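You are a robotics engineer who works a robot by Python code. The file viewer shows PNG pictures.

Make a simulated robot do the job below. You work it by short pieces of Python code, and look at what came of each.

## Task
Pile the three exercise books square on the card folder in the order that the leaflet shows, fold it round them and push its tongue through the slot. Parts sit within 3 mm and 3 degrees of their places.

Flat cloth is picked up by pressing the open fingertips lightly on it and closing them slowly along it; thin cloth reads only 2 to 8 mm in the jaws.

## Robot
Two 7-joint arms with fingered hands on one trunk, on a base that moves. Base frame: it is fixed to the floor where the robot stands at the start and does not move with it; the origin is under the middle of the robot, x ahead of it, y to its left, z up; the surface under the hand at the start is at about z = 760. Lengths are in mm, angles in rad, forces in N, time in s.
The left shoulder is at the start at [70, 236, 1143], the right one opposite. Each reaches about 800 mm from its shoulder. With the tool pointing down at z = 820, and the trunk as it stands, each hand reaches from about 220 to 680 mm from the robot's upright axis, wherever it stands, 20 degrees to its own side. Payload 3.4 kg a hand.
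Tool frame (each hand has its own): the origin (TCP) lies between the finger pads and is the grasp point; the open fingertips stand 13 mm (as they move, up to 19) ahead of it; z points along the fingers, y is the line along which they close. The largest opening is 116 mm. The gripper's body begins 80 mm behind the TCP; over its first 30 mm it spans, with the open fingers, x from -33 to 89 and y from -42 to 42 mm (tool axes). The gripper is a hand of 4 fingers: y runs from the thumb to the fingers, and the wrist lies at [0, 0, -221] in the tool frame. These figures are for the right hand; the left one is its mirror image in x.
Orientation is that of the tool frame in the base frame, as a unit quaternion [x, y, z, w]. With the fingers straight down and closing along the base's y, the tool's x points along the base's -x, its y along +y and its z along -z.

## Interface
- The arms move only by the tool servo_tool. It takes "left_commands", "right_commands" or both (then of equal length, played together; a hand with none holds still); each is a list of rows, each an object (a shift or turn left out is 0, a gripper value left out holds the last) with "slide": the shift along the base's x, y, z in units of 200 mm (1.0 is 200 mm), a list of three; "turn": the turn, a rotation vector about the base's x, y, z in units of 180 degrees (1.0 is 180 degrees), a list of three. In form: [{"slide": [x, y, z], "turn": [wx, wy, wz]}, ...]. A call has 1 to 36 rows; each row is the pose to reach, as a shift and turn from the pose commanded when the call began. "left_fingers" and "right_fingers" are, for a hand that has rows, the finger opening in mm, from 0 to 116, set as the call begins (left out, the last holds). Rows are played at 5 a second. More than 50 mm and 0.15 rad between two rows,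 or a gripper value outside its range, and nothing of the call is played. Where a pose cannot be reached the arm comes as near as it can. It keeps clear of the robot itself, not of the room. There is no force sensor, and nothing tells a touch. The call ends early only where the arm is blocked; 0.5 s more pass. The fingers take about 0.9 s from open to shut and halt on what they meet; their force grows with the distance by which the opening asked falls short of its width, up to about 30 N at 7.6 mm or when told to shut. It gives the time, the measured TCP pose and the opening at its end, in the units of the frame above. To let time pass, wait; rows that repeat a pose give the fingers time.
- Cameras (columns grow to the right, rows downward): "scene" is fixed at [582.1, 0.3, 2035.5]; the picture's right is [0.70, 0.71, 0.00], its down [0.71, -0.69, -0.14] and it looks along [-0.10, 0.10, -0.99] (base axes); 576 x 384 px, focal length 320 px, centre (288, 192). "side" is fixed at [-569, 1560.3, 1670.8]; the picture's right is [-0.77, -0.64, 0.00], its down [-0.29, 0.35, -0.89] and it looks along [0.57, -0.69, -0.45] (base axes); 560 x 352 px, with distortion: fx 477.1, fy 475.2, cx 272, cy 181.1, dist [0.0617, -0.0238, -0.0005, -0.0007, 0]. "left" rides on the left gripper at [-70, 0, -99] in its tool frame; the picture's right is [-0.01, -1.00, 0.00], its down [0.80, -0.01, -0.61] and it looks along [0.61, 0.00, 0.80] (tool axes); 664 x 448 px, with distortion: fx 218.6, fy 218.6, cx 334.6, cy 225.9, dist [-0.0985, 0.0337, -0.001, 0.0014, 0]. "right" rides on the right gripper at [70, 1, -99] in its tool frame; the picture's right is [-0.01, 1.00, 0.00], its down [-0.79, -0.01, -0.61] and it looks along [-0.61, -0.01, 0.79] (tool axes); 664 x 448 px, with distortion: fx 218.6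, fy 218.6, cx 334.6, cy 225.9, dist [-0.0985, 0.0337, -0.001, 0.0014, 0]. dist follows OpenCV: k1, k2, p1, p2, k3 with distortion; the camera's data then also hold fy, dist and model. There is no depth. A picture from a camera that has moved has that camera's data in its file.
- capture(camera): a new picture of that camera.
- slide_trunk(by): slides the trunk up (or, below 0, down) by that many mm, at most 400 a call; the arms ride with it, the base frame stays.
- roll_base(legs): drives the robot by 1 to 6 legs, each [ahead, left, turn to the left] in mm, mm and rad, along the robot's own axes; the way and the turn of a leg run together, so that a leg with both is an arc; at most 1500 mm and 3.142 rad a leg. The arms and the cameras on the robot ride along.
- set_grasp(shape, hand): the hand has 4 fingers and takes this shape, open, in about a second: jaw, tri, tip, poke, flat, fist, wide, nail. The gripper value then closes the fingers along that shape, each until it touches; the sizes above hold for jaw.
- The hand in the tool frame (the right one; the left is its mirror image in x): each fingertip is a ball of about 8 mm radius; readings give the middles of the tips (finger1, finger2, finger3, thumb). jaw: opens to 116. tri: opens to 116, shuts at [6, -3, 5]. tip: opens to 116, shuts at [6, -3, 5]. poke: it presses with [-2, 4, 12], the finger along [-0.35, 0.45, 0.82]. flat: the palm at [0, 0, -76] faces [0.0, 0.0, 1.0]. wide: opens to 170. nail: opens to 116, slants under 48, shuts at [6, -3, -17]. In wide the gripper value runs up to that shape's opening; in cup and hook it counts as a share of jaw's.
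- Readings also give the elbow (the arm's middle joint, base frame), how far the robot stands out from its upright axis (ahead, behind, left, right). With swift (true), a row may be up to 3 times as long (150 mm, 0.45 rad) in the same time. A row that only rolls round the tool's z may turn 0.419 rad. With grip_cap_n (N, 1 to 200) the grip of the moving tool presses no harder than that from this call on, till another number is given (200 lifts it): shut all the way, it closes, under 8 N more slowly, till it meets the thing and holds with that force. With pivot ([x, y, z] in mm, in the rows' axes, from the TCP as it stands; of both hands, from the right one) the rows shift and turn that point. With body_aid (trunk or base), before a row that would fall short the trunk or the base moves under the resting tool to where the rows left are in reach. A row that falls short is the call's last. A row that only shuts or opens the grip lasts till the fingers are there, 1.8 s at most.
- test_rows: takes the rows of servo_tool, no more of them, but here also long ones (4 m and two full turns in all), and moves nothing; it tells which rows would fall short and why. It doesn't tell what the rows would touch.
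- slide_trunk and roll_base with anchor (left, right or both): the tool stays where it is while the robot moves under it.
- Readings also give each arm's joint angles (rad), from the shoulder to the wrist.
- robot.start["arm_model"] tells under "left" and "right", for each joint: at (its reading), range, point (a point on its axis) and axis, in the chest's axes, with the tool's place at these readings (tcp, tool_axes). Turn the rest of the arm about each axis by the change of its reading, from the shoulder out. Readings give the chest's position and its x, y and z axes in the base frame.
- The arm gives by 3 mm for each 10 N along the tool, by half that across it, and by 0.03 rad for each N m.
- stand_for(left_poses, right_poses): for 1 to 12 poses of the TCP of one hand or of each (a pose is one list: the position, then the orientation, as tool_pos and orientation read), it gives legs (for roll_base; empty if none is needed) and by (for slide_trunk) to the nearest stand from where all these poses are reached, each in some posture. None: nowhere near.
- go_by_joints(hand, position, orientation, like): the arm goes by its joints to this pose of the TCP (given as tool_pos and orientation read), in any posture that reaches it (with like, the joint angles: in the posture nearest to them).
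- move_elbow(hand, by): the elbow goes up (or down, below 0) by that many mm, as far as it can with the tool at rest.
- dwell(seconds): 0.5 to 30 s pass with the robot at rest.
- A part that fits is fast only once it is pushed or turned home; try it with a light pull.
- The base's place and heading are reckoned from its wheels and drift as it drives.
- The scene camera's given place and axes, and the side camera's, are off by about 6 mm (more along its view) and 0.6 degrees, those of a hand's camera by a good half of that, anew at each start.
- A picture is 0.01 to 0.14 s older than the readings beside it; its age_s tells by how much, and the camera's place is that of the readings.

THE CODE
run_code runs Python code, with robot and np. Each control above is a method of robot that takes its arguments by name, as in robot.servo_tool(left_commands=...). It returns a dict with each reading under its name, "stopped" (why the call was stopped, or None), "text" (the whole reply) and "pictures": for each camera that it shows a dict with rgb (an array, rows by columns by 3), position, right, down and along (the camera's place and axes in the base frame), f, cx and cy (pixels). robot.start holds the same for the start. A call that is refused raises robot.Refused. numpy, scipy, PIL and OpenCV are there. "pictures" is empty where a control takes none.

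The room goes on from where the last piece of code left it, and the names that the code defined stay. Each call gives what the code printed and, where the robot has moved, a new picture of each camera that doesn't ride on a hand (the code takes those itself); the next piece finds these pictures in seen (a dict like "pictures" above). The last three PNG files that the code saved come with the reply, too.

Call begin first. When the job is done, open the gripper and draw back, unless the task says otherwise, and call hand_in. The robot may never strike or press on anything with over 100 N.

Request:
begin()

```text
The code runs in /workdir/runs/start0.
time: 0.0
left_tool_pos: [560.1, 180.2, 1077.2]
left_orientation: [0.0, 1.0, 0.0, -0.001]
left_gripper_width: 115.7
left_shape: jaw
left_fingertips: [[-18.7, 65.8, 4.3], [19.0, 66.0, 4.9], [18.9, -65.8, 5.0], [-18.7, -65.1, 5.2]]
left_joint angles: [1.667, 0.471, -1.194, 1.166, -1.662, 1.988, -0.88]
left_elbow: [323.8, 338.6, 1179.1]
right_tool_pos: [485.2, -316.4, 982.0]
right_orientation: [0.0, 1.0, -0.001, -0.001]
right_gripper_width: 115.9
right_shape: jaw
right_fingertips: [[19.2, 66.2, 4.7], [-19.6, 65.7, 4.3], [-19.5, -66.9, 5.3], [19.9, -65.7, 5.0]]
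right_joint angles: [1.093, 0.949, -0.75, 1.709, -1.808, 2.011, 2.162]
right_elbow: [231.9, -446.5, 1082.7]
trunk travel left (down, up): [-650.0, 290.0]
robot x, y, heading: [-3.1, 0.4, 0.002]
stands out: [656.0, 263.0, 411.0, 524.0]
chest position: [3.8, -0.7, 1143.2]
chest axes: [[1.0, 0.0, -0.0032], [0.0, 1.0, 0.0006], [0.0032, -0.0006, 1.0]]
at 0 s; pictures: scene, side
```

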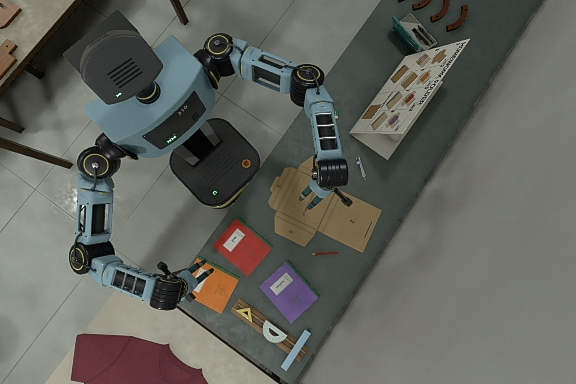

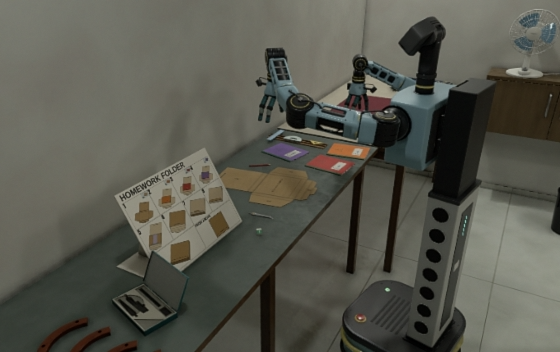

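```python
from PIL import Image
import json
def save(p,name,scale=1,crop=None):
    im=Image.fromarray(np.asarray(p['rgb']).astype(np.uint8))
    if crop: im=im.crop(crop)
    if scale!=1: im=im.resize((int(im.width*scale),int(im.height*scale)),Image.LANCZOS)
    im.save(name)
print(robot.start.keys())
print(robot.start['arm_model'])
for c in ['left','right']:
    r=robot.capture(camera=c)
    p=r['pictures'][c]
    print({k:v for k,v in p.items() if k!='rgb'})
    save(p,c+'.png',2)
r=robot.capture(camera='scene')
save(r['pictures']['scene'],'sc.png',4,(170,20,480,384))
print(r['text'])
```

```text
dict_keys(['stopped', 'text', 'time', 'left_tool_pos', 'left_orientation', 'left_gripper_width', 'left_shape', 'left_fingertips', 'left_joint angles', 'left_elbow', 'right_tool_pos', 'right_orientation', 'right_gripper_width', 'right_shape', 'right_fingertips', 'right_joint angles', 'right_elbow', 'trunk travel left (down, up)', 'robot x, y, heading', 'stands out', 'chest position', 'chest axes', 'pictures', 'arm_model'])
{'left': {'at': [1.66609, 0.47106, -1.1945, 1.16623, -1.66225, 1.98776, -0.87912], 'range': [[-1.15192, 2.96706], [-0.40143, 2.56563], [-2.56563, 2.56563], [0.03491, 2.51327], [-2.86234, 2.86234], [-2.00713, 2.00713], [-3.00197, 3.00197]], 'point': [[66.3, 169.9, 0.2], [66.3, 236.8, 0.2], [139.1, 274.0, 7.3], [319.9, 337.1, 35.8], [407.1, 301.8, 73.2], [551.9, 181.5, 157.6], [552.2, 181.5, 102.6]], 'axis': [[0.0, -1.0, 0.0006], [-0.0983, 0.0006, 0.9952], [-0.8868, -0.4539, -0.0874], [0.2574, -0.328, -0.9089], [-0.7019, 0.583, -0.4092], [0.6378, 0.7702, 0.0032], [-0.0055, 0.0005, 1.0]], 'slides': [False, False, False, False, False, False, False], 'tcp': [553.2, 181.4, -63.8], 'tool_axes': [[-1.0, 0.0, -0.0055], [0.0, 1.0, -0.0005], [0.0055, -0.0005, -1.0]]},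 'right': {'at': [1.09223, 0.94981, -0.75067, 1.70885, -1.80886, 2.0101, 2.16176], 'range': [[-1.15192, 2.96706], [-0.40143, 2.56563], [-2.56563, 2.56563], [0.03491, 2.51327], [-2.86234, 2.86234], [-2.00713, 2.00713], [-3.00197, 3.00197]], 'point': [[66.3, -168.5, 0.4], [66.3, -235.4, 0.4], [108.8, -302.2, -21.4], [231.6, -446.5, -60.9], [322.2, -419.0, -25.3], [476.8, -314.7, 63.2], [477.1, -314.7, 8.2]], 'axis': [[0.0, -1.0, 0.0006], [-0.4577, -0.0005, -0.8891], [0.5173, -0.8134, -0.2659], [-0.2165, -0.4249, 0.879], [0.7489, 0.5054, 0.4287], [-0.5577, 0.83, -0.0043], [0.0055, -0.0015, -1.0]], 'slides': [False, False, False, False, False, False, False], 'tcp': [478.0, -315.0, -158.2], 'tool_axes': [[-1.0, -0.0006, -0.0055], [-0.0006, 1.0, -0.0015], [0.0055, -0.0015, -1.0]]}}
{'position': array([ 630. ,  179.5, 1176.4]), 'right': array([ 9.2e-03, -1.0e+00, -1.0e-04]), 'down': array([-0.7938, -0.0073,  0.6081]), 'along': array([-0.6081, -0.0055, -0.7938]), 'f': 218.6, 'cx': 334.6, 'cy': 225.9, 'fy': 218.6, 'dist': array([-0.0985,  0.0337, -0.001 ,  0.0014,  0.    ]), 'model': 'radial', 'age_s': 0.032}
{'position': array([ 413.8, -316.5, 1080.5]), 'right': array([ 7.9e-03,  1.0e+00, -6.0e-04]), 'down': array([ 0.7961, -0.0059,  0.6051]), 'along': array([ 0.6051, -0.0053, -0.7961]), 'f': 218.6, 'cx': 334.6, 'cy': 225.9, 'fy': 218.6, 'dist': array([-0.0985,  0.0337, -0.001 ,  0.0014,  0.    ]), 'model': 'radial', 'age_s': 0.016}
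taken
at 0 s; pictures: left.png, right.png, sc.png
```

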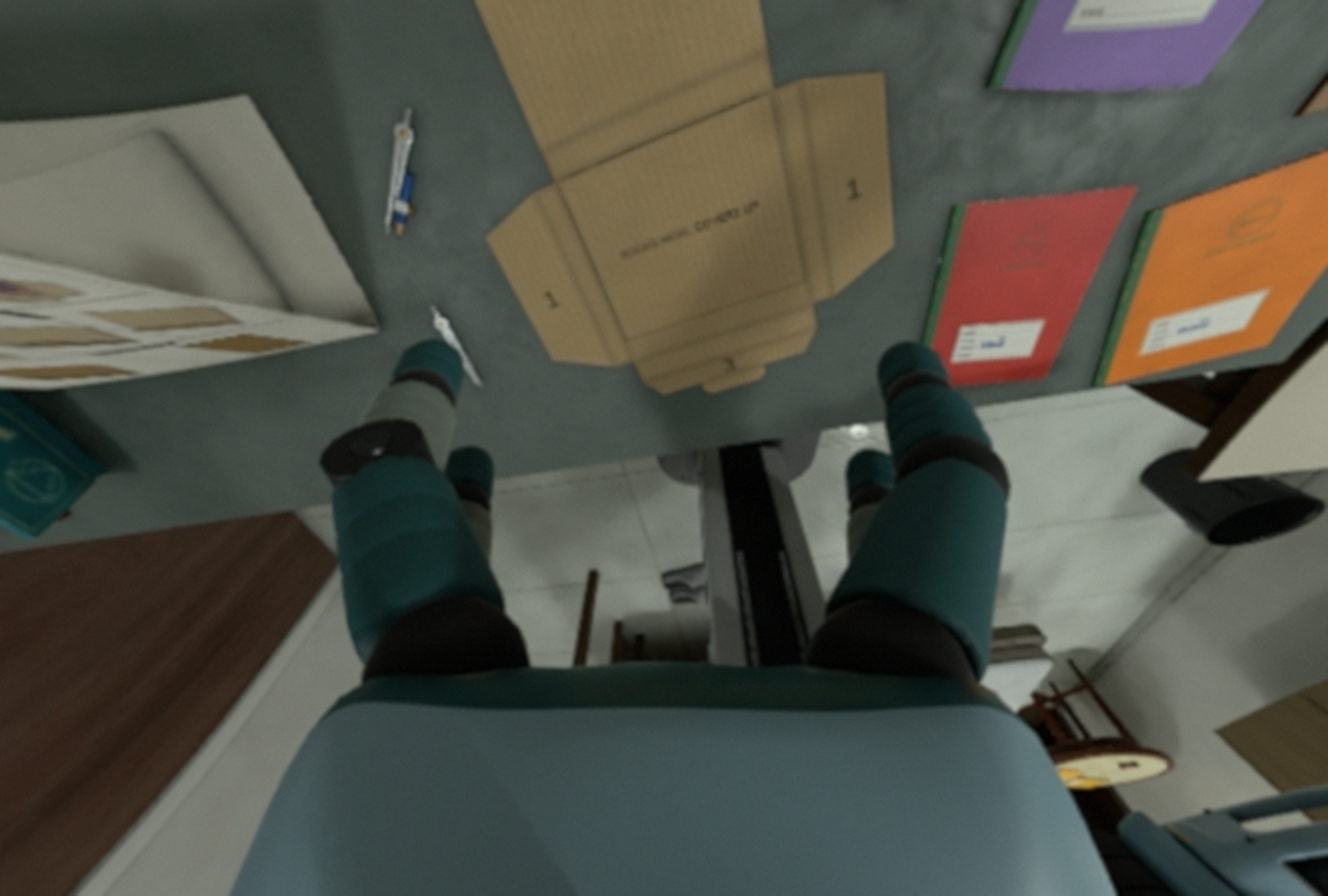

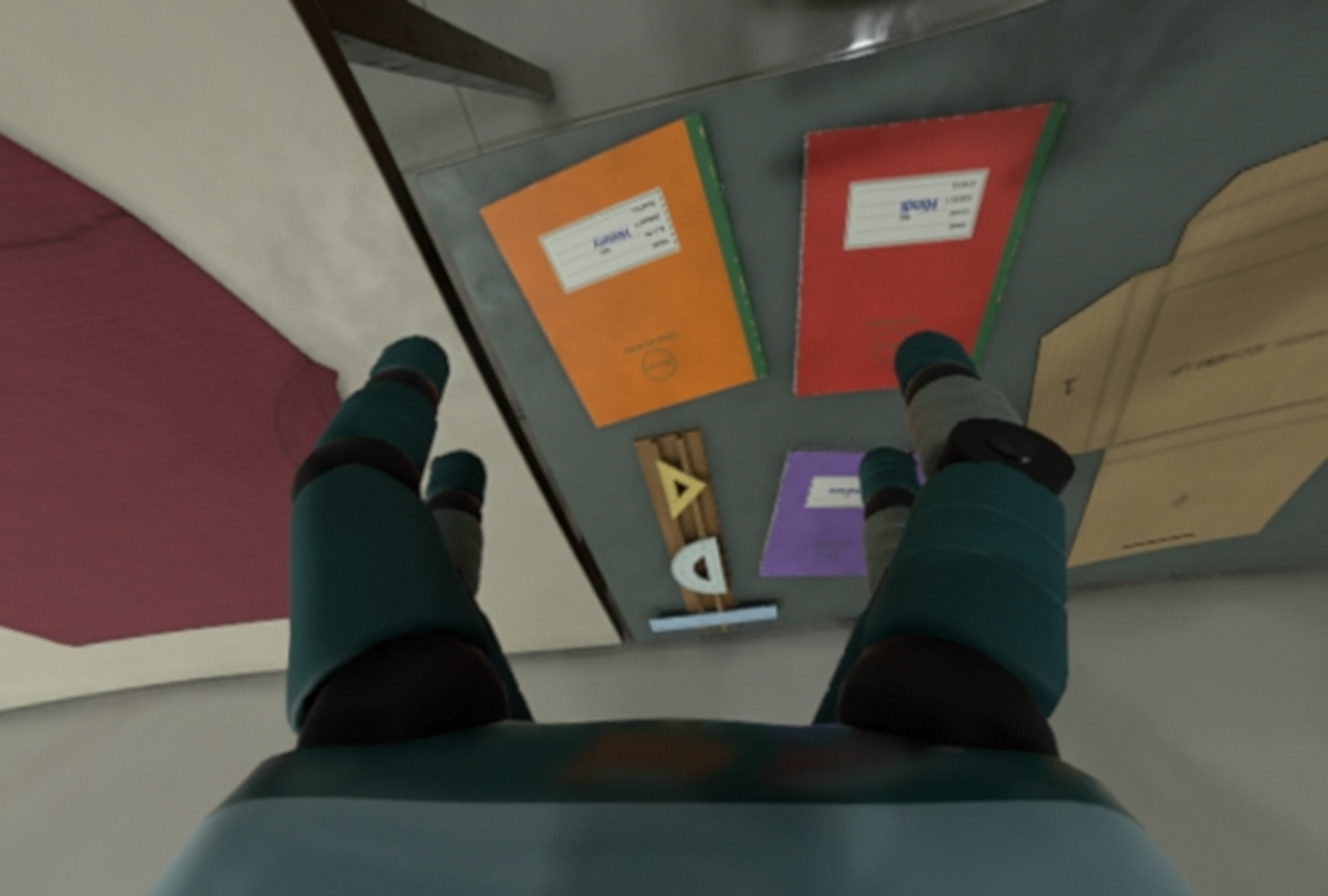

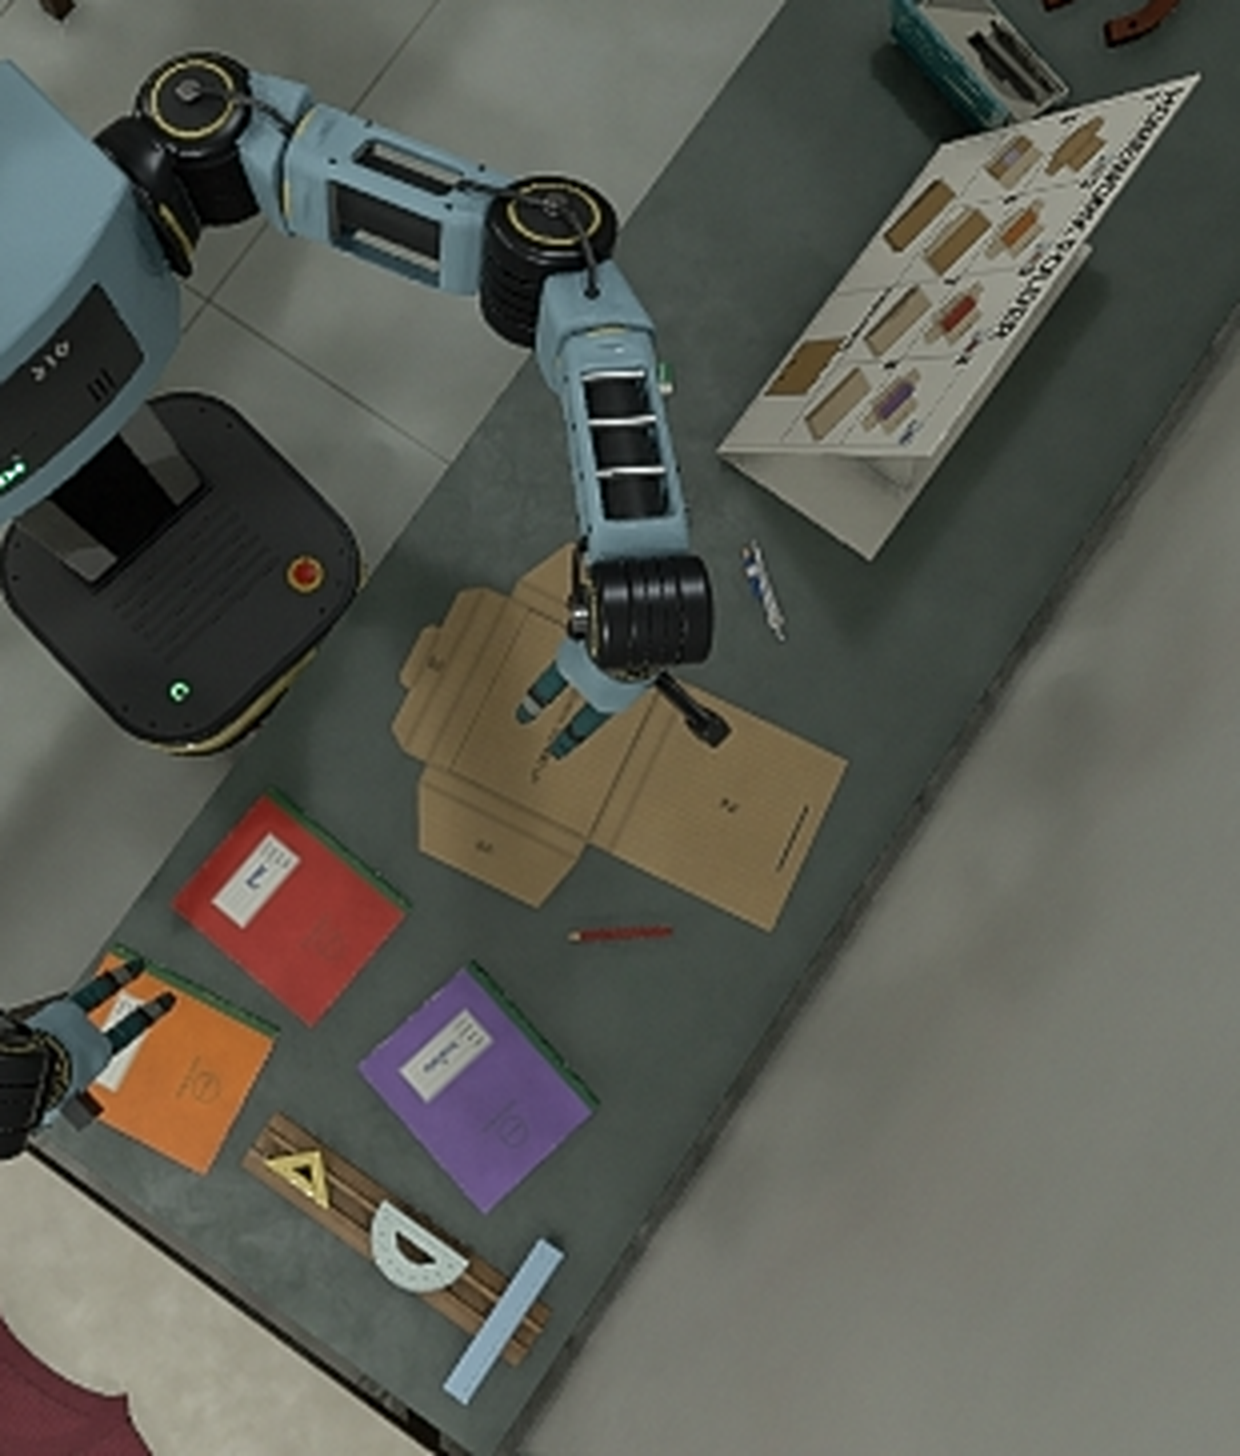

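```python
import cv2, time
from scipy.spatial.transform import Rotation as Rot, Slerp
np.set_printoptions(precision=1,suppress=True,linewidth=150)
def Kof(p):
    return np.array([[p['f'],0,p['cx']],[0,p.get('fy',p['f']),p['cy']],[0,0,1.]]), np.array(p.get('dist',np.zeros(5)),float)
def ray(p,uv):
    K,D=Kof(p)
    n=cv2.undistortPointsIter(np.array(uv,float).reshape(-1,1,2),K,D,None,None,(cv2.TERM_CRITERIA_COUNT|cv2.TERM_CRITERIA_EPS,50,1e-9)).reshape(-1,2)
    d=n[:,:1]*np.array(p['right'])+n[:,1:]*np.array(p['down'])+np.array(p['along'])
    return d
def px2w(p,uv,z=760):
    d=ray(p,uv); o=np.array(p['position'])
    t=(z-o[2])/d[:,2]
    return o+d*t[:,None]
def w2px(p,X):
    X=np.array(X,float).reshape(-1,3)-np.array(p['position'])
    R=np.array([p['right'],p['down'],p['along']]); c=X@R.T
    K,D=Kof(p)
    x=c[:,0]/c[:,2]; y=c[:,1]/c[:,2]; r2=x*x+y*y
    k=1+D[0]*r2+D[1]*r2*r2+D[4]*r2**3
    xd=x*k+2*D[2]*x*y+D[3]*(r2+2*x*x); yd=y*k+D[2]*(r2+2*y*y)+2*D[3]*x*y
    uv=np.stack([K[0,0]*xd+K[0,2],K[1,1]*yd+K[1,2]],1)
    uv[(c[:,2]<=1)|(r2>4.5)]=-1e4
    return uv
def ortho(p,x0,x1,y0,y1,z=760,s=2,grid=50):
    # picture up = +x, left = +y
    H=int((x1-x0)*s); W=int((y1-y0)*s)
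    xs=x1-(np.arange(H)+.5)/s; ys=y1-(np.arange(W)+.5)/s
    X,Y=np.meshgrid(xs,ys,indexing='ij')
    uv=w2px(p,np.stack([X.ravel(),Y.ravel(),np.full(X.size,z)],1)).astype(np.float32)
    im=cv2.remap(np.asarray(p['rgb']).astype(np.uint8),uv[:,0].reshape(H,W),uv[:,1].reshape(H,W),cv2.INTER_CUBIC)
    if grid:
        ov=im.copy()
        for x in range(int(np.ceil(x0/grid))*grid,int(x1)+1,grid):
            r=int((x1-x)*s); cv2.line(ov,(0,r),(W,r),(255,255,255),1); cv2.putText(im,str(x),(2,r-2),0,.45,(255,255,0),1); cv2.putText(ov,str(x),(2,r-2),0,.45,(255,255,0),1)
        for y in range(int(np.ceil(y0/grid))*grid,int(y1)+1,grid):
            c=int((y1-y)*s); cv2.line(ov,(c,0),(c,H),(255,255,255),1); cv2.putText(im,str(y),(c+2,12),0,.45,(0,255,255),1); cv2.putText(ov,str(y),(c+2,12),0,.45,(0,255,255),1)
        im=cv2.addWeighted(im,.75,ov,.25,0)
    return im
def cap(c):
    return robot.capture(camera=c)['pictures'][c]
S0=cap('scene'); L0=cap('left'); R0=cap('right'); SD0=cap('side')
Image.fromarray(ortho(S0,200,1000,-650,850,s=1,grid=100)).save('o.png')
save(SD0,'side.png',4,(100,100,400,300))
```

```text
at 0 s; pictures: o.png, side.png
```

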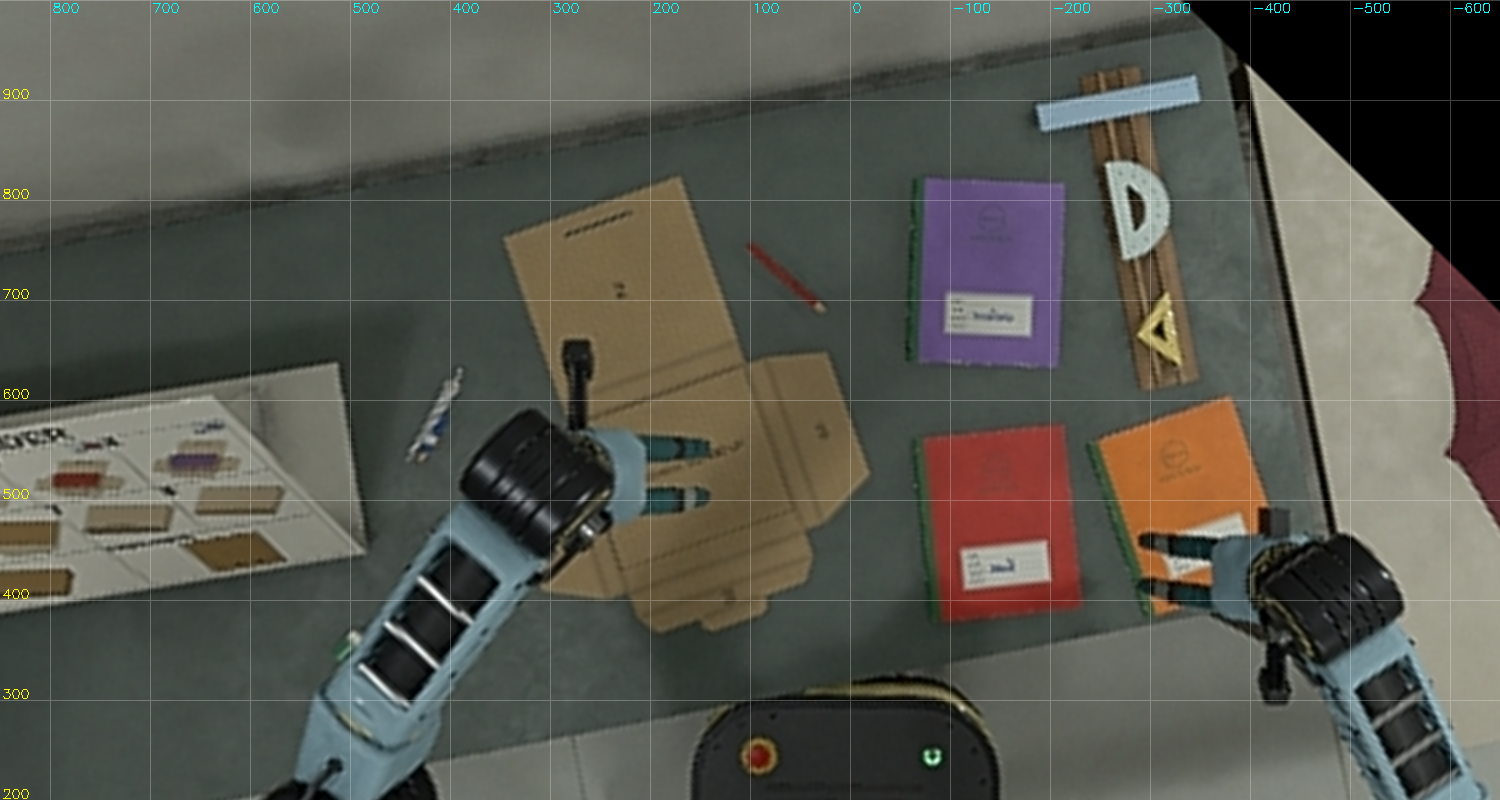

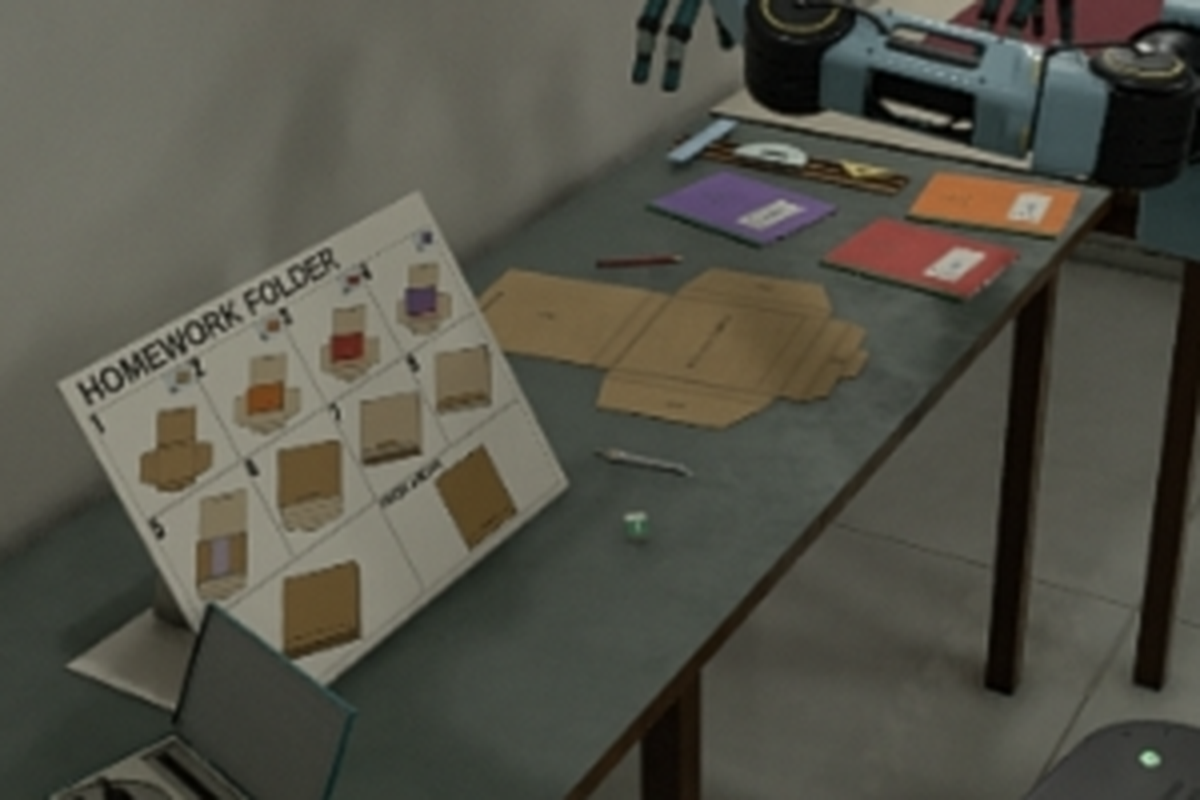

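```python
def tri(obs):
    A=np.zeros((3,3)); b=np.zeros(3); L=[]
    for p,uv in obs:
        d=ray(p,uv)[0]; d/=np.linalg.norm(d); o=np.array(p['position']); M=np.eye(3)-np.outer(d,d); A+=M; b+=M@o; L.append((M,o))
    X=np.linalg.solve(A,b)
    return X,[round(float(np.linalg.norm(M@(X-o))),1) for M,o in L]
print(tri([(S0,(470,38.75)),(SD0,(114.5,196.25))]))
print(tri([(S0,(403,134.25)),(SD0,(204.25,147.5))]))
print(tri([(S0,(350,133)),(SD0,(242,221.25))]))
ST={'last':robot.start}
def state():
    r=robot.capture(camera='scene')
    return r
r=state(); print(r.keys())
```

```text
(array([ 533.6,  921.8, 1022.9]), [0.4, 0.4])
(array([ 604.5,  508.9, 1020.7]), [1.0, 1.0])
(array([454.2, 485.8, 763.4]), [1.8, 1.8])
dict_keys(['stopped', 'text', 'taken', 'pictures'])
at 0 s; pictures: none, as the robot has not moved
```

```python
LAST={'r':robot.start}
CMD={h:(np.array(robot.start[h+'_tool_pos'],float),Rot.from_quat(robot.start[h+'_orientation'])) for h in ['left','right']}
def meas(h,r=None):
    r=r or LAST['r']
    return np.array(r[h+'_tool_pos'],float),Rot.from_quat(r[h+'_orientation'])
def sync(h=None):
    for k in ([h] if h else ['left','right']): CMD[k]=meas(k)
def RZX(z,x):
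    z=np.array(z,float); z/=np.linalg.norm(z); x=np.array(x,float); x=x-z*(x@z); x/=np.linalg.norm(x)
    return Rot.from_matrix(np.stack([x,np.cross(z,x),z],1))
def RZY(z,y):
    z=np.array(z,float); z/=np.linalg.norm(z); y=np.array(y,float); y=y-z*(y@z); y/=np.linalg.norm(y)
    return Rot.from_matrix(np.stack([np.cross(y,z),y,z],1))
def interp(p0,R0,wps,step=40,astep=0.13):
    out=[]
    for p,R in wps:
        p=np.array(p,float) if p is not None else p0; R=R if R is not None else R0
        rv=(R*R0.inv()).as_rotvec()
        n=max(1,int(np.ceil(max(np.linalg.norm(p-p0)/step,np.linalg.norm(rv)/astep)-1e-6)))
        for i in range(1,n+1): out.append((p0+(p-p0)*i/n,Rot.from_rotvec(rv*i/n)*R0))
        p0,R0=p,R
    return out
def torows(h,poses):
    p0,R0=CMD[h]
    return [{'slide':((p-p0)/200).tolist(),'turn':((R*R0.inv()).as_rotvec()/np.pi).tolist()} for p,R in poses]
def report(h,r):
    p,R=meas(h,r); pc,Rc=CMD[h]
    print(h,'t=%.1f'%r['time'],'pos',p,'err',p-pc,'aerr(deg)',np.degrees((R*Rc.inv()).as_rotvec()),'w',r[h+'_gripper_width'],'J',np.round(r[h+'_joint angles'],2).tolist(),'stop:',r['stopped'])
def play(pl,fingers=None,quiet=False,**kw):
    # pl: {hand: [poses]}
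    n=max(len(v) for v in pl.values())
    pl={h:v+[v[-1]]*(n-len(v)) for h,v in pl.items()}
    for i in range(0,n,36):
        a=dict(kw)
        for h,v in pl.items():
            a[h+'_commands']=torows(h,v[i:i+36])
            if fingers and fingers.get(h) is not None: a[h+'_fingers']=fingers[h]
        r=robot.servo_tool(**a); LAST['r']=r
        for h,v in pl.items(): CMD[h]=v[i:i+36][-1]
        head=r['text'].split('time:')[0].strip()
        if r['stopped'] or 'short' in head:
            print('!!',r['stopped'],head)
            for h in pl: report(h,r); sync(h)
            raise RuntimeError('stopped')
    if not quiet:
        if head: print(head)
        for h in pl: report(h,r)
    return r
def mv(h,p=None,R=None,f=None,step=40,astep=0.13,hold=0,via=(),quiet=False,**kw):
    ps=interp(*CMD[h],list(via)+[(p,R)],step,astep); ps+= [ps[-1]]*hold
    return play({h:ps},{h:f},quiet,**kw)
def test(h,wps):
    r=robot.test_rows(**{h+'_commands':torows(h,[(np.array(p,float),R) for p,R in wps])}); print(r['text'])
Rl=RZX((0.927,0.159,-0.342),(0,0,-1))
test('left',[((480,300,1077),CMD['left'][1]),((400,500,1000),RZX((0.7,0.2,-0.7),(-1,0,-1))),((366,670,915),Rl)])
```

```text
every row is in reach
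left fingertips at the last pose, as now bent (base frame): [[364.0, 738.0, 930.0], [352.0, 735.0, 895.0], [374.0, 605.0, 895.0], [387.0, 607.0, 930.0]]
at 0 s; pictures: scene, side
```

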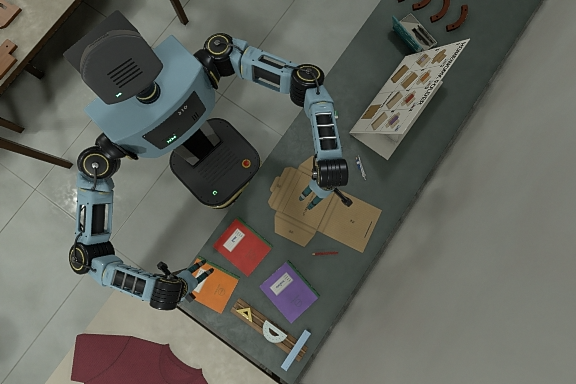

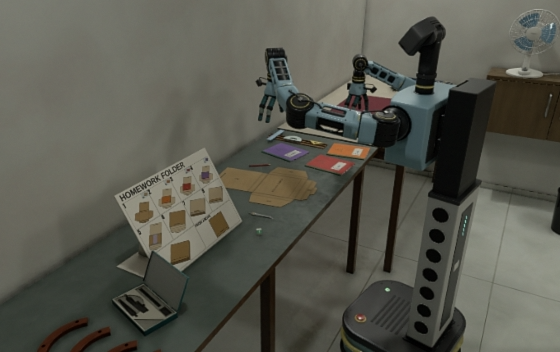

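```python
mv('left',(366,670,925),Rl,via=[((480,300,1077),None),((400,500,1020),RZX((0.7,0.2,-0.7),(-1,0,-1)))])
L1=cap('left')
def plane_view(p,O,U,V,w,h,s=2):
    a=(np.arange(int(w*s))+.5)/s; b=(np.arange(int(h*s))+.5)/s
    B,A=np.meshgrid(b,a,indexing='ij')
    X=np.array(O)+A.ravel()[:,None]*np.array(U)+B.ravel()[:,None]*np.array(V)
    uv=w2px(p,X).astype(np.float32)
    return cv2.remap(np.asarray(p['rgb']).astype(np.uint8),uv[:,0].reshape(A.shape),uv[:,1].reshape(A.shape),cv2.INTER_CUBIC)
LO=np.array([533.6,921.8,1022.9]); LU=np.array([604.5,508.9,1022.9])-LO; LU/=np.linalg.norm(LU); LV=np.array([454.2,485.8,763.4])-np.array([604.5,508.9,1020.7]); LV/=np.linalg.norm(LV)
save(L1,'left.png',2)
Image.fromarray(plane_view(L1,LO-10*LU-10*LV,LU,LV,440,320,3)).save('leaf.png')
```

```text
left t=4.2 pos [367.1 670.9 923. ] err [ 1.1  0.9 -2. ] aerr(deg) [ 0.  -0.  -0.3] w 115.7 J [2.21, 2.41, -2.1, 1.65, -1.11, 0.55, -2.59] stop: None
at 4 s; pictures: scene, side, left.png, leaf.png
```

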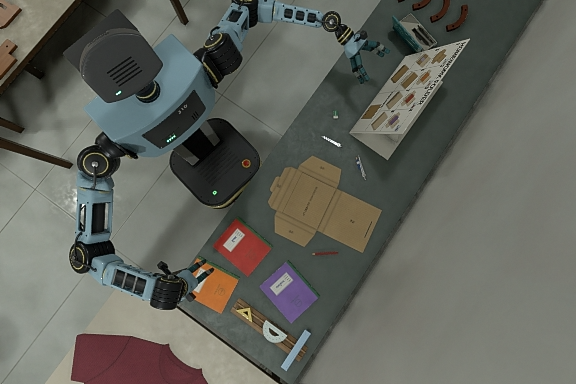

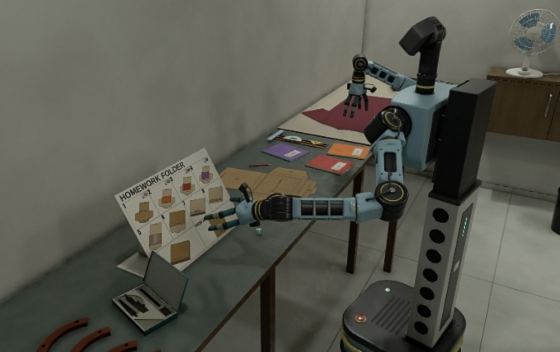

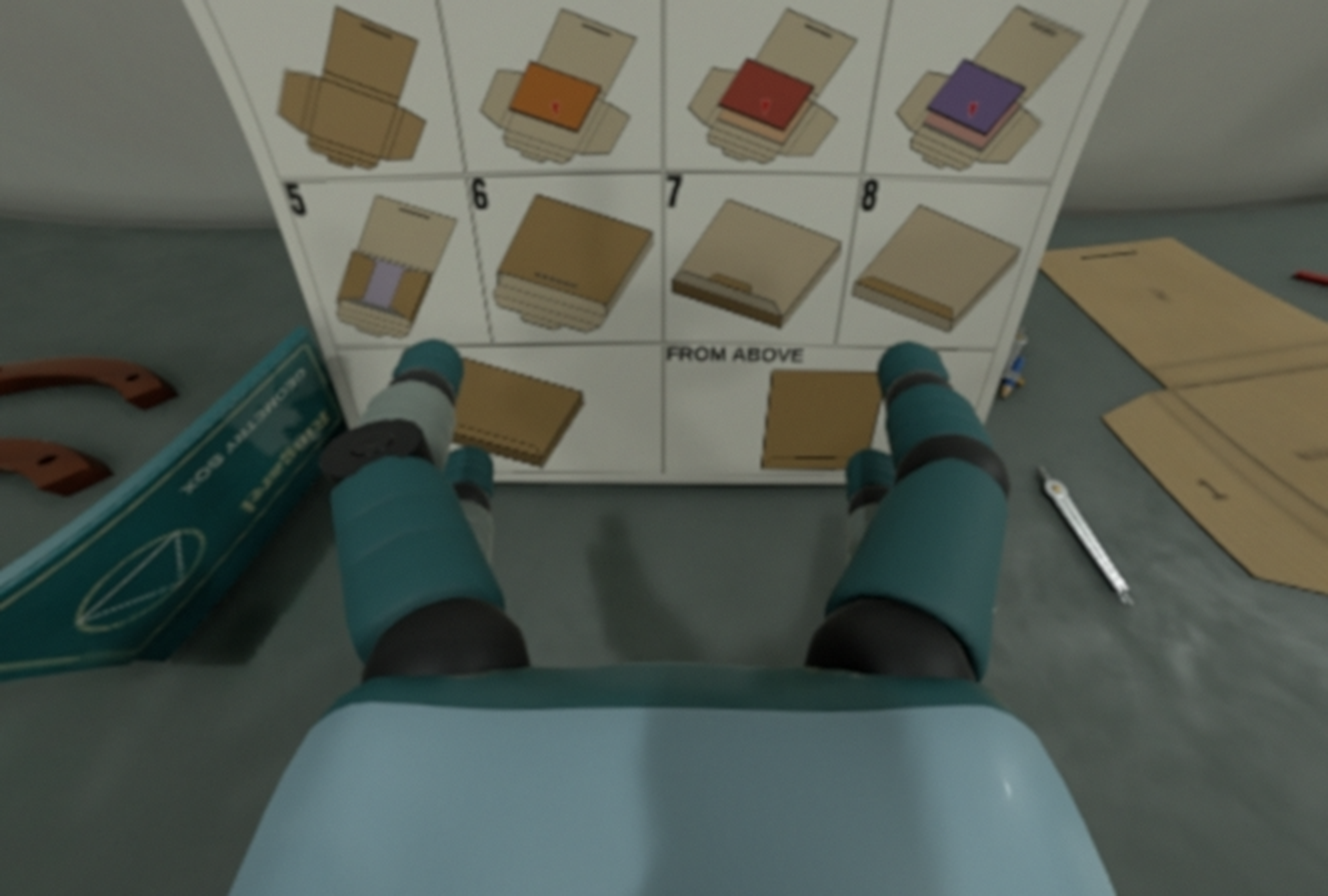

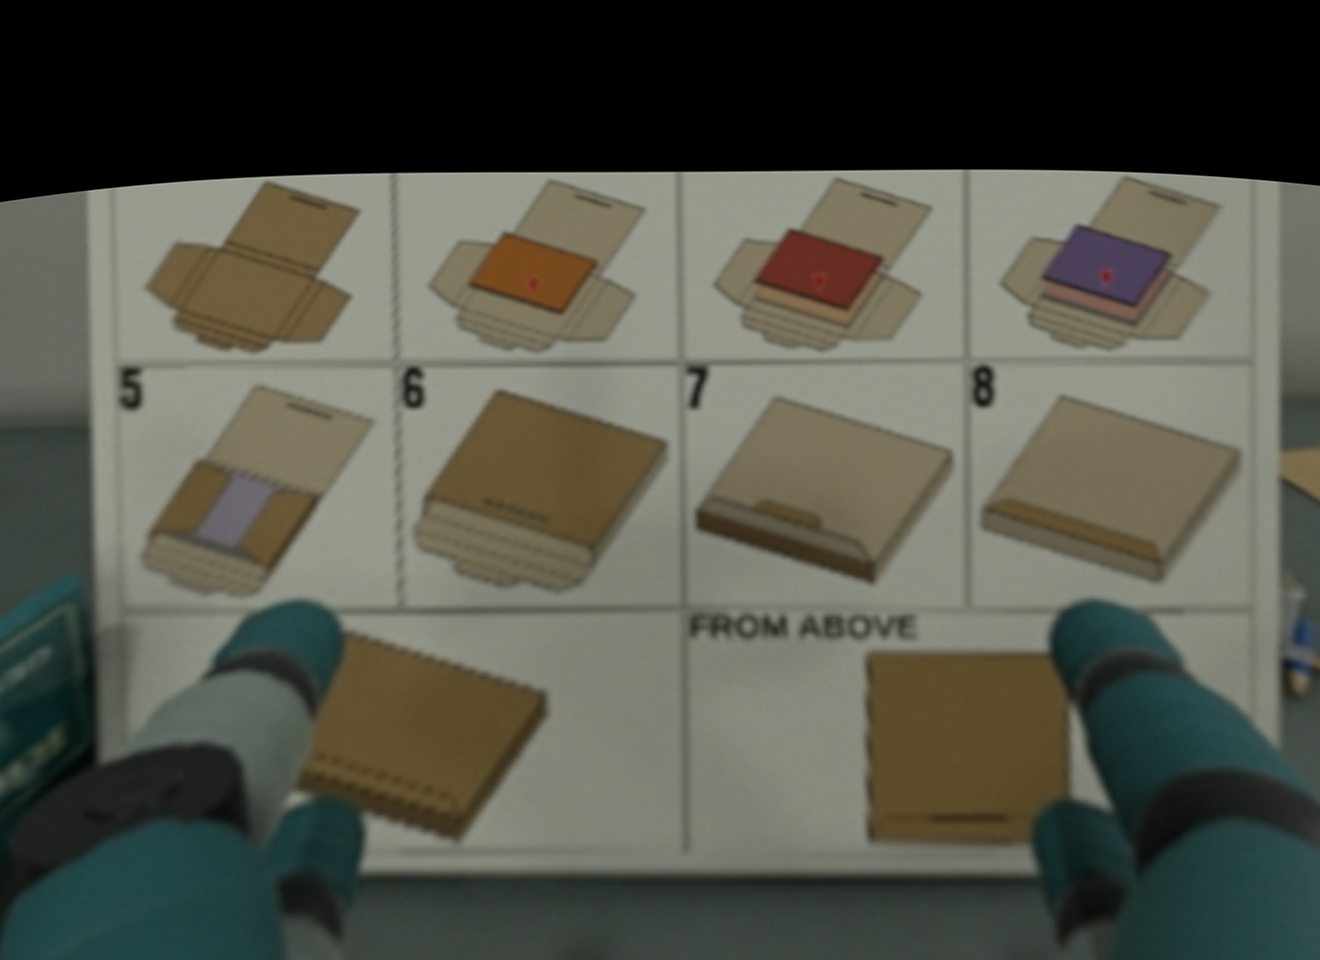

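```python
Rl2=RZX((0.985,0.169,-0.05),(0,0,-1))
mv('left',(400,670,960),Rl2)
L2=cap('left')
Image.fromarray(plane_view(L2,LO-10*LU-10*LV,LU,LV,440,320,3)).save('leaf.png')
mv('left',(440,590,905),RZX((0.985,0.169,-0.15),(0,0,-1)))
L3=cap('left')
Image.fromarray(plane_view(L3,LO+200*LU+100*LV,LU,LV,220,200,6)).save('leaf2.png')
```

```text
left t=5.4 pos [397.3 671.2 957.9] err [-2.7  1.2 -2.1] aerr(deg) [-0.2  0.1 -0.1] w 115.7 J [2.55, 2.52, -2.17, 1.58, -0.98, 0.58, -2.89] stop: None
left t=6.6 pos [439.4 590.8 905.2] err [-0.6  0.8  0.2] aerr(deg) [-0.2 -0.3  0. ] w 115.7 J [2.45, 2.51, -2.42, 1.78, -1.11, 0.26, -2.75] stop: None
at 7 s; pictures: scene, side, leaf.png, leaf2.png
```

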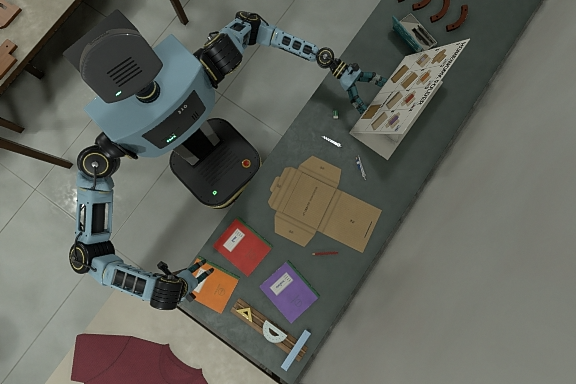

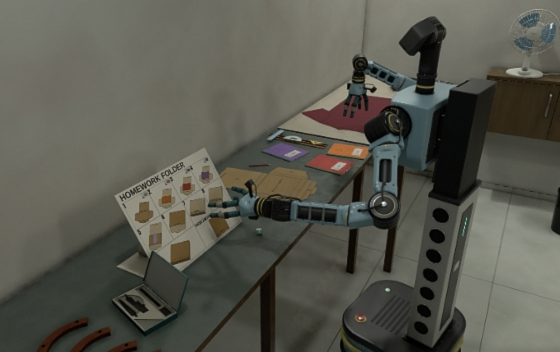

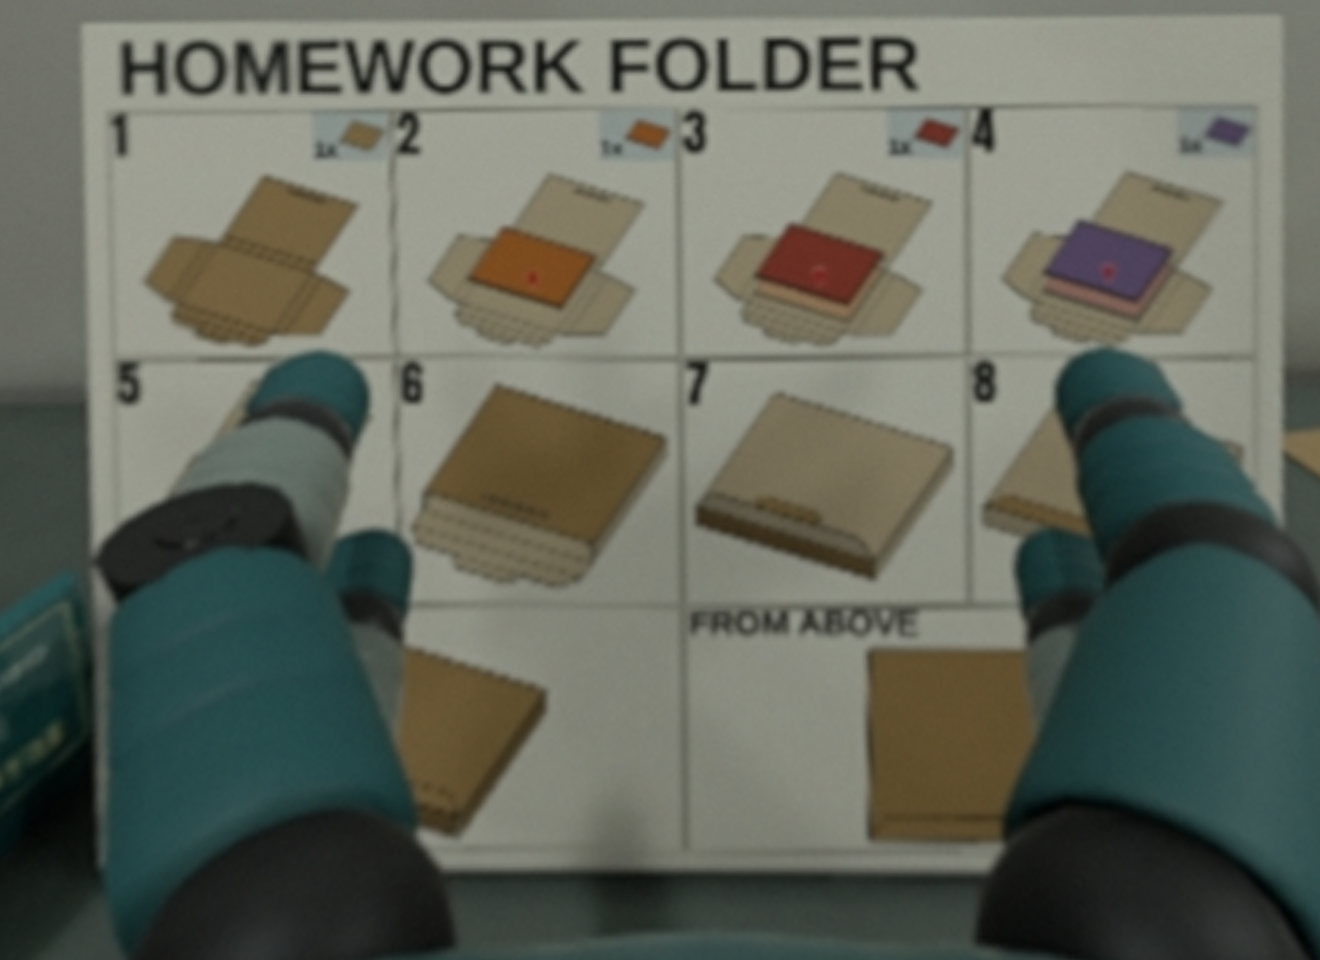

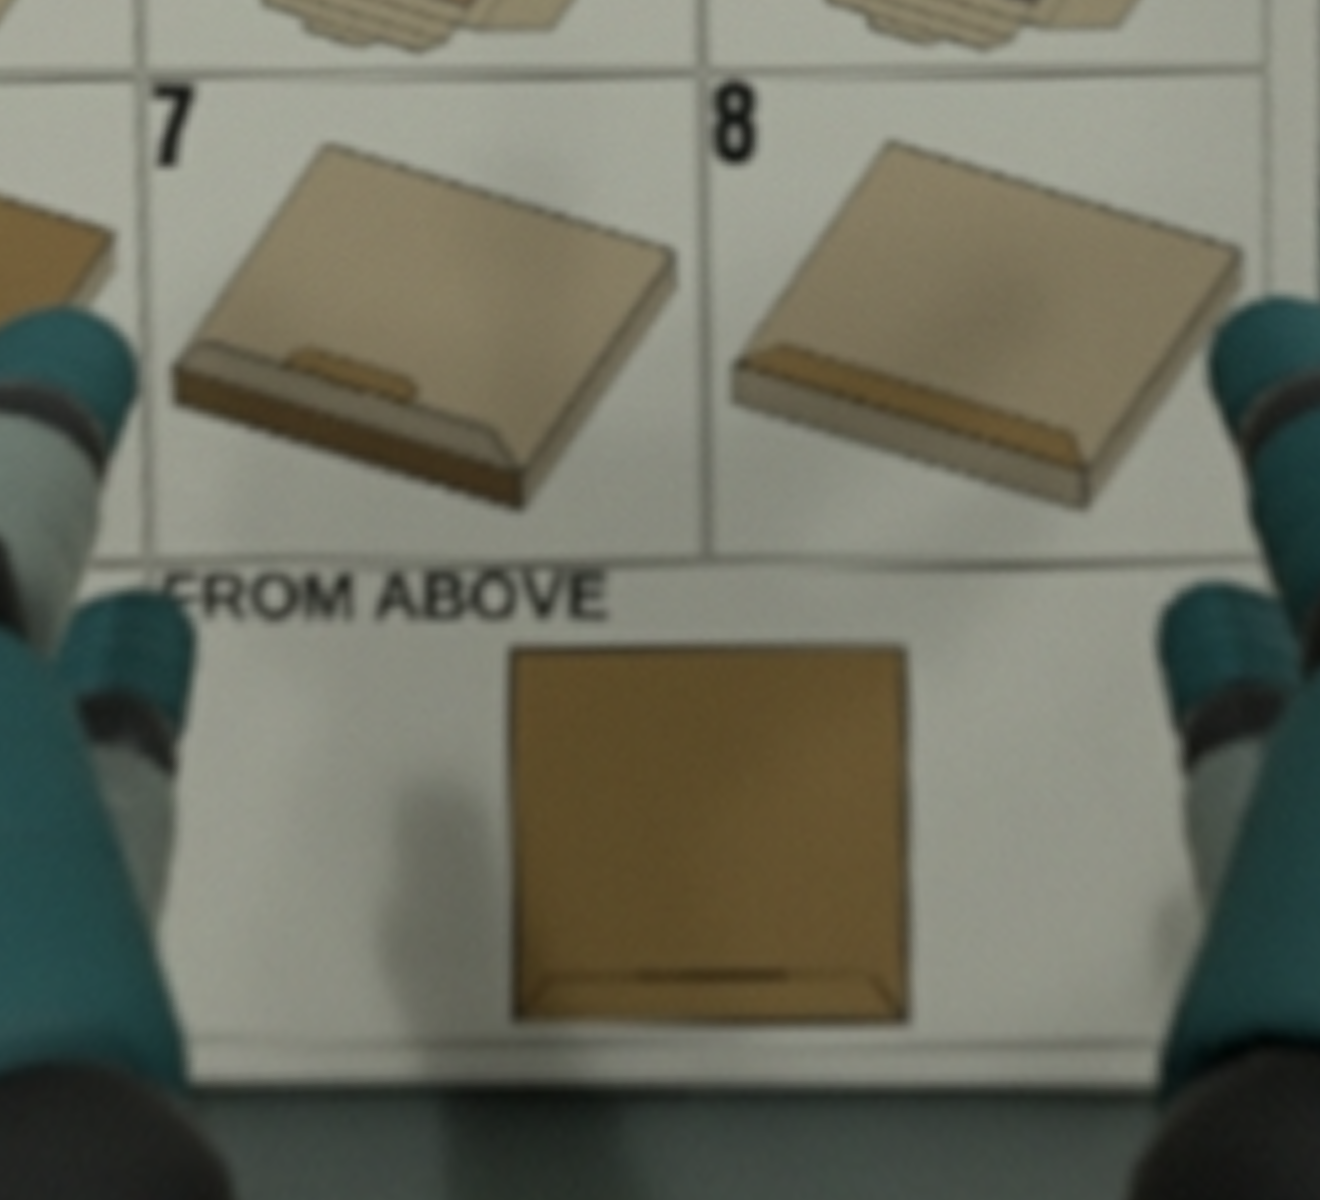

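```python
mv('left',(475,640,975),Rl2,via=[((420,620,950),None)])
L4=cap('left')
Image.fromarray(plane_view(L4,LO+110*LU+20*LV,LU,LV,310,110,5)).save('leaf.png')
mv('left',(425,760,910),RZX((0.985,0.169,-0.15),(0,0,-1)),via=[((400,700,950),None)])
L5=cap('left')
Image.fromarray(plane_view(L5,LO+10*LU+70*LV,LU,LV,220,220,5)).save('leaf2.png')
Rd=RZX((0,0,-1),(-1,0,0))
mv('left',(400,500,1020),RZX((0.7,0.2,-0.7),(-1,0,-1)),via=[((366,670,935),Rl)])
mv('left',(470,200,960),Rd,via=[((460,300,1030),Rd)])
L6=cap('left')
Image.fromarray(ortho(L6,330,860,-40,400,s=2.5)).save('o.png')
```

```text
left t=8.0 pos [475.2 640.4 975.6] err [0.2 0.4 0.6] aerr(deg) [-0.1  0.1 -0.3] w 115.7 J [2.6, 2.35, -2.37, 1.62, -1.03, 0.34, -2.75] stop: None
left t=9.6 pos [418.6 753.  915.6] err [-6.4 -7.   5.6] aerr(deg) [-0.1 -0.9  0.1] w 115.7 J [2.96, 2.34, -2.24, 1.0, -1.13, 0.85, -3.02] stop: None
left t=11.8 pos [ 396.3  491.1 1026.9] err [-3.7 -8.9  6.9] aerr(deg) [ 0.4 -0.5  0.1] w 115.7 J [1.59, 2.18, -1.46, 2.37, -1.91, 0.96, -1.18] stop: None
left t=14.8 pos [464.  192.3 962.9] err [-6.  -7.7  2.9] aerr(deg) [ 0.3 -0.7  0. ] w 115.7 J [1.46, 0.86, -1.32, 1.86, -1.61, 1.75, -0.58] stop: None
at 15 s; pictures: scene, side, leaf.png, leaf2.png, o.png
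```

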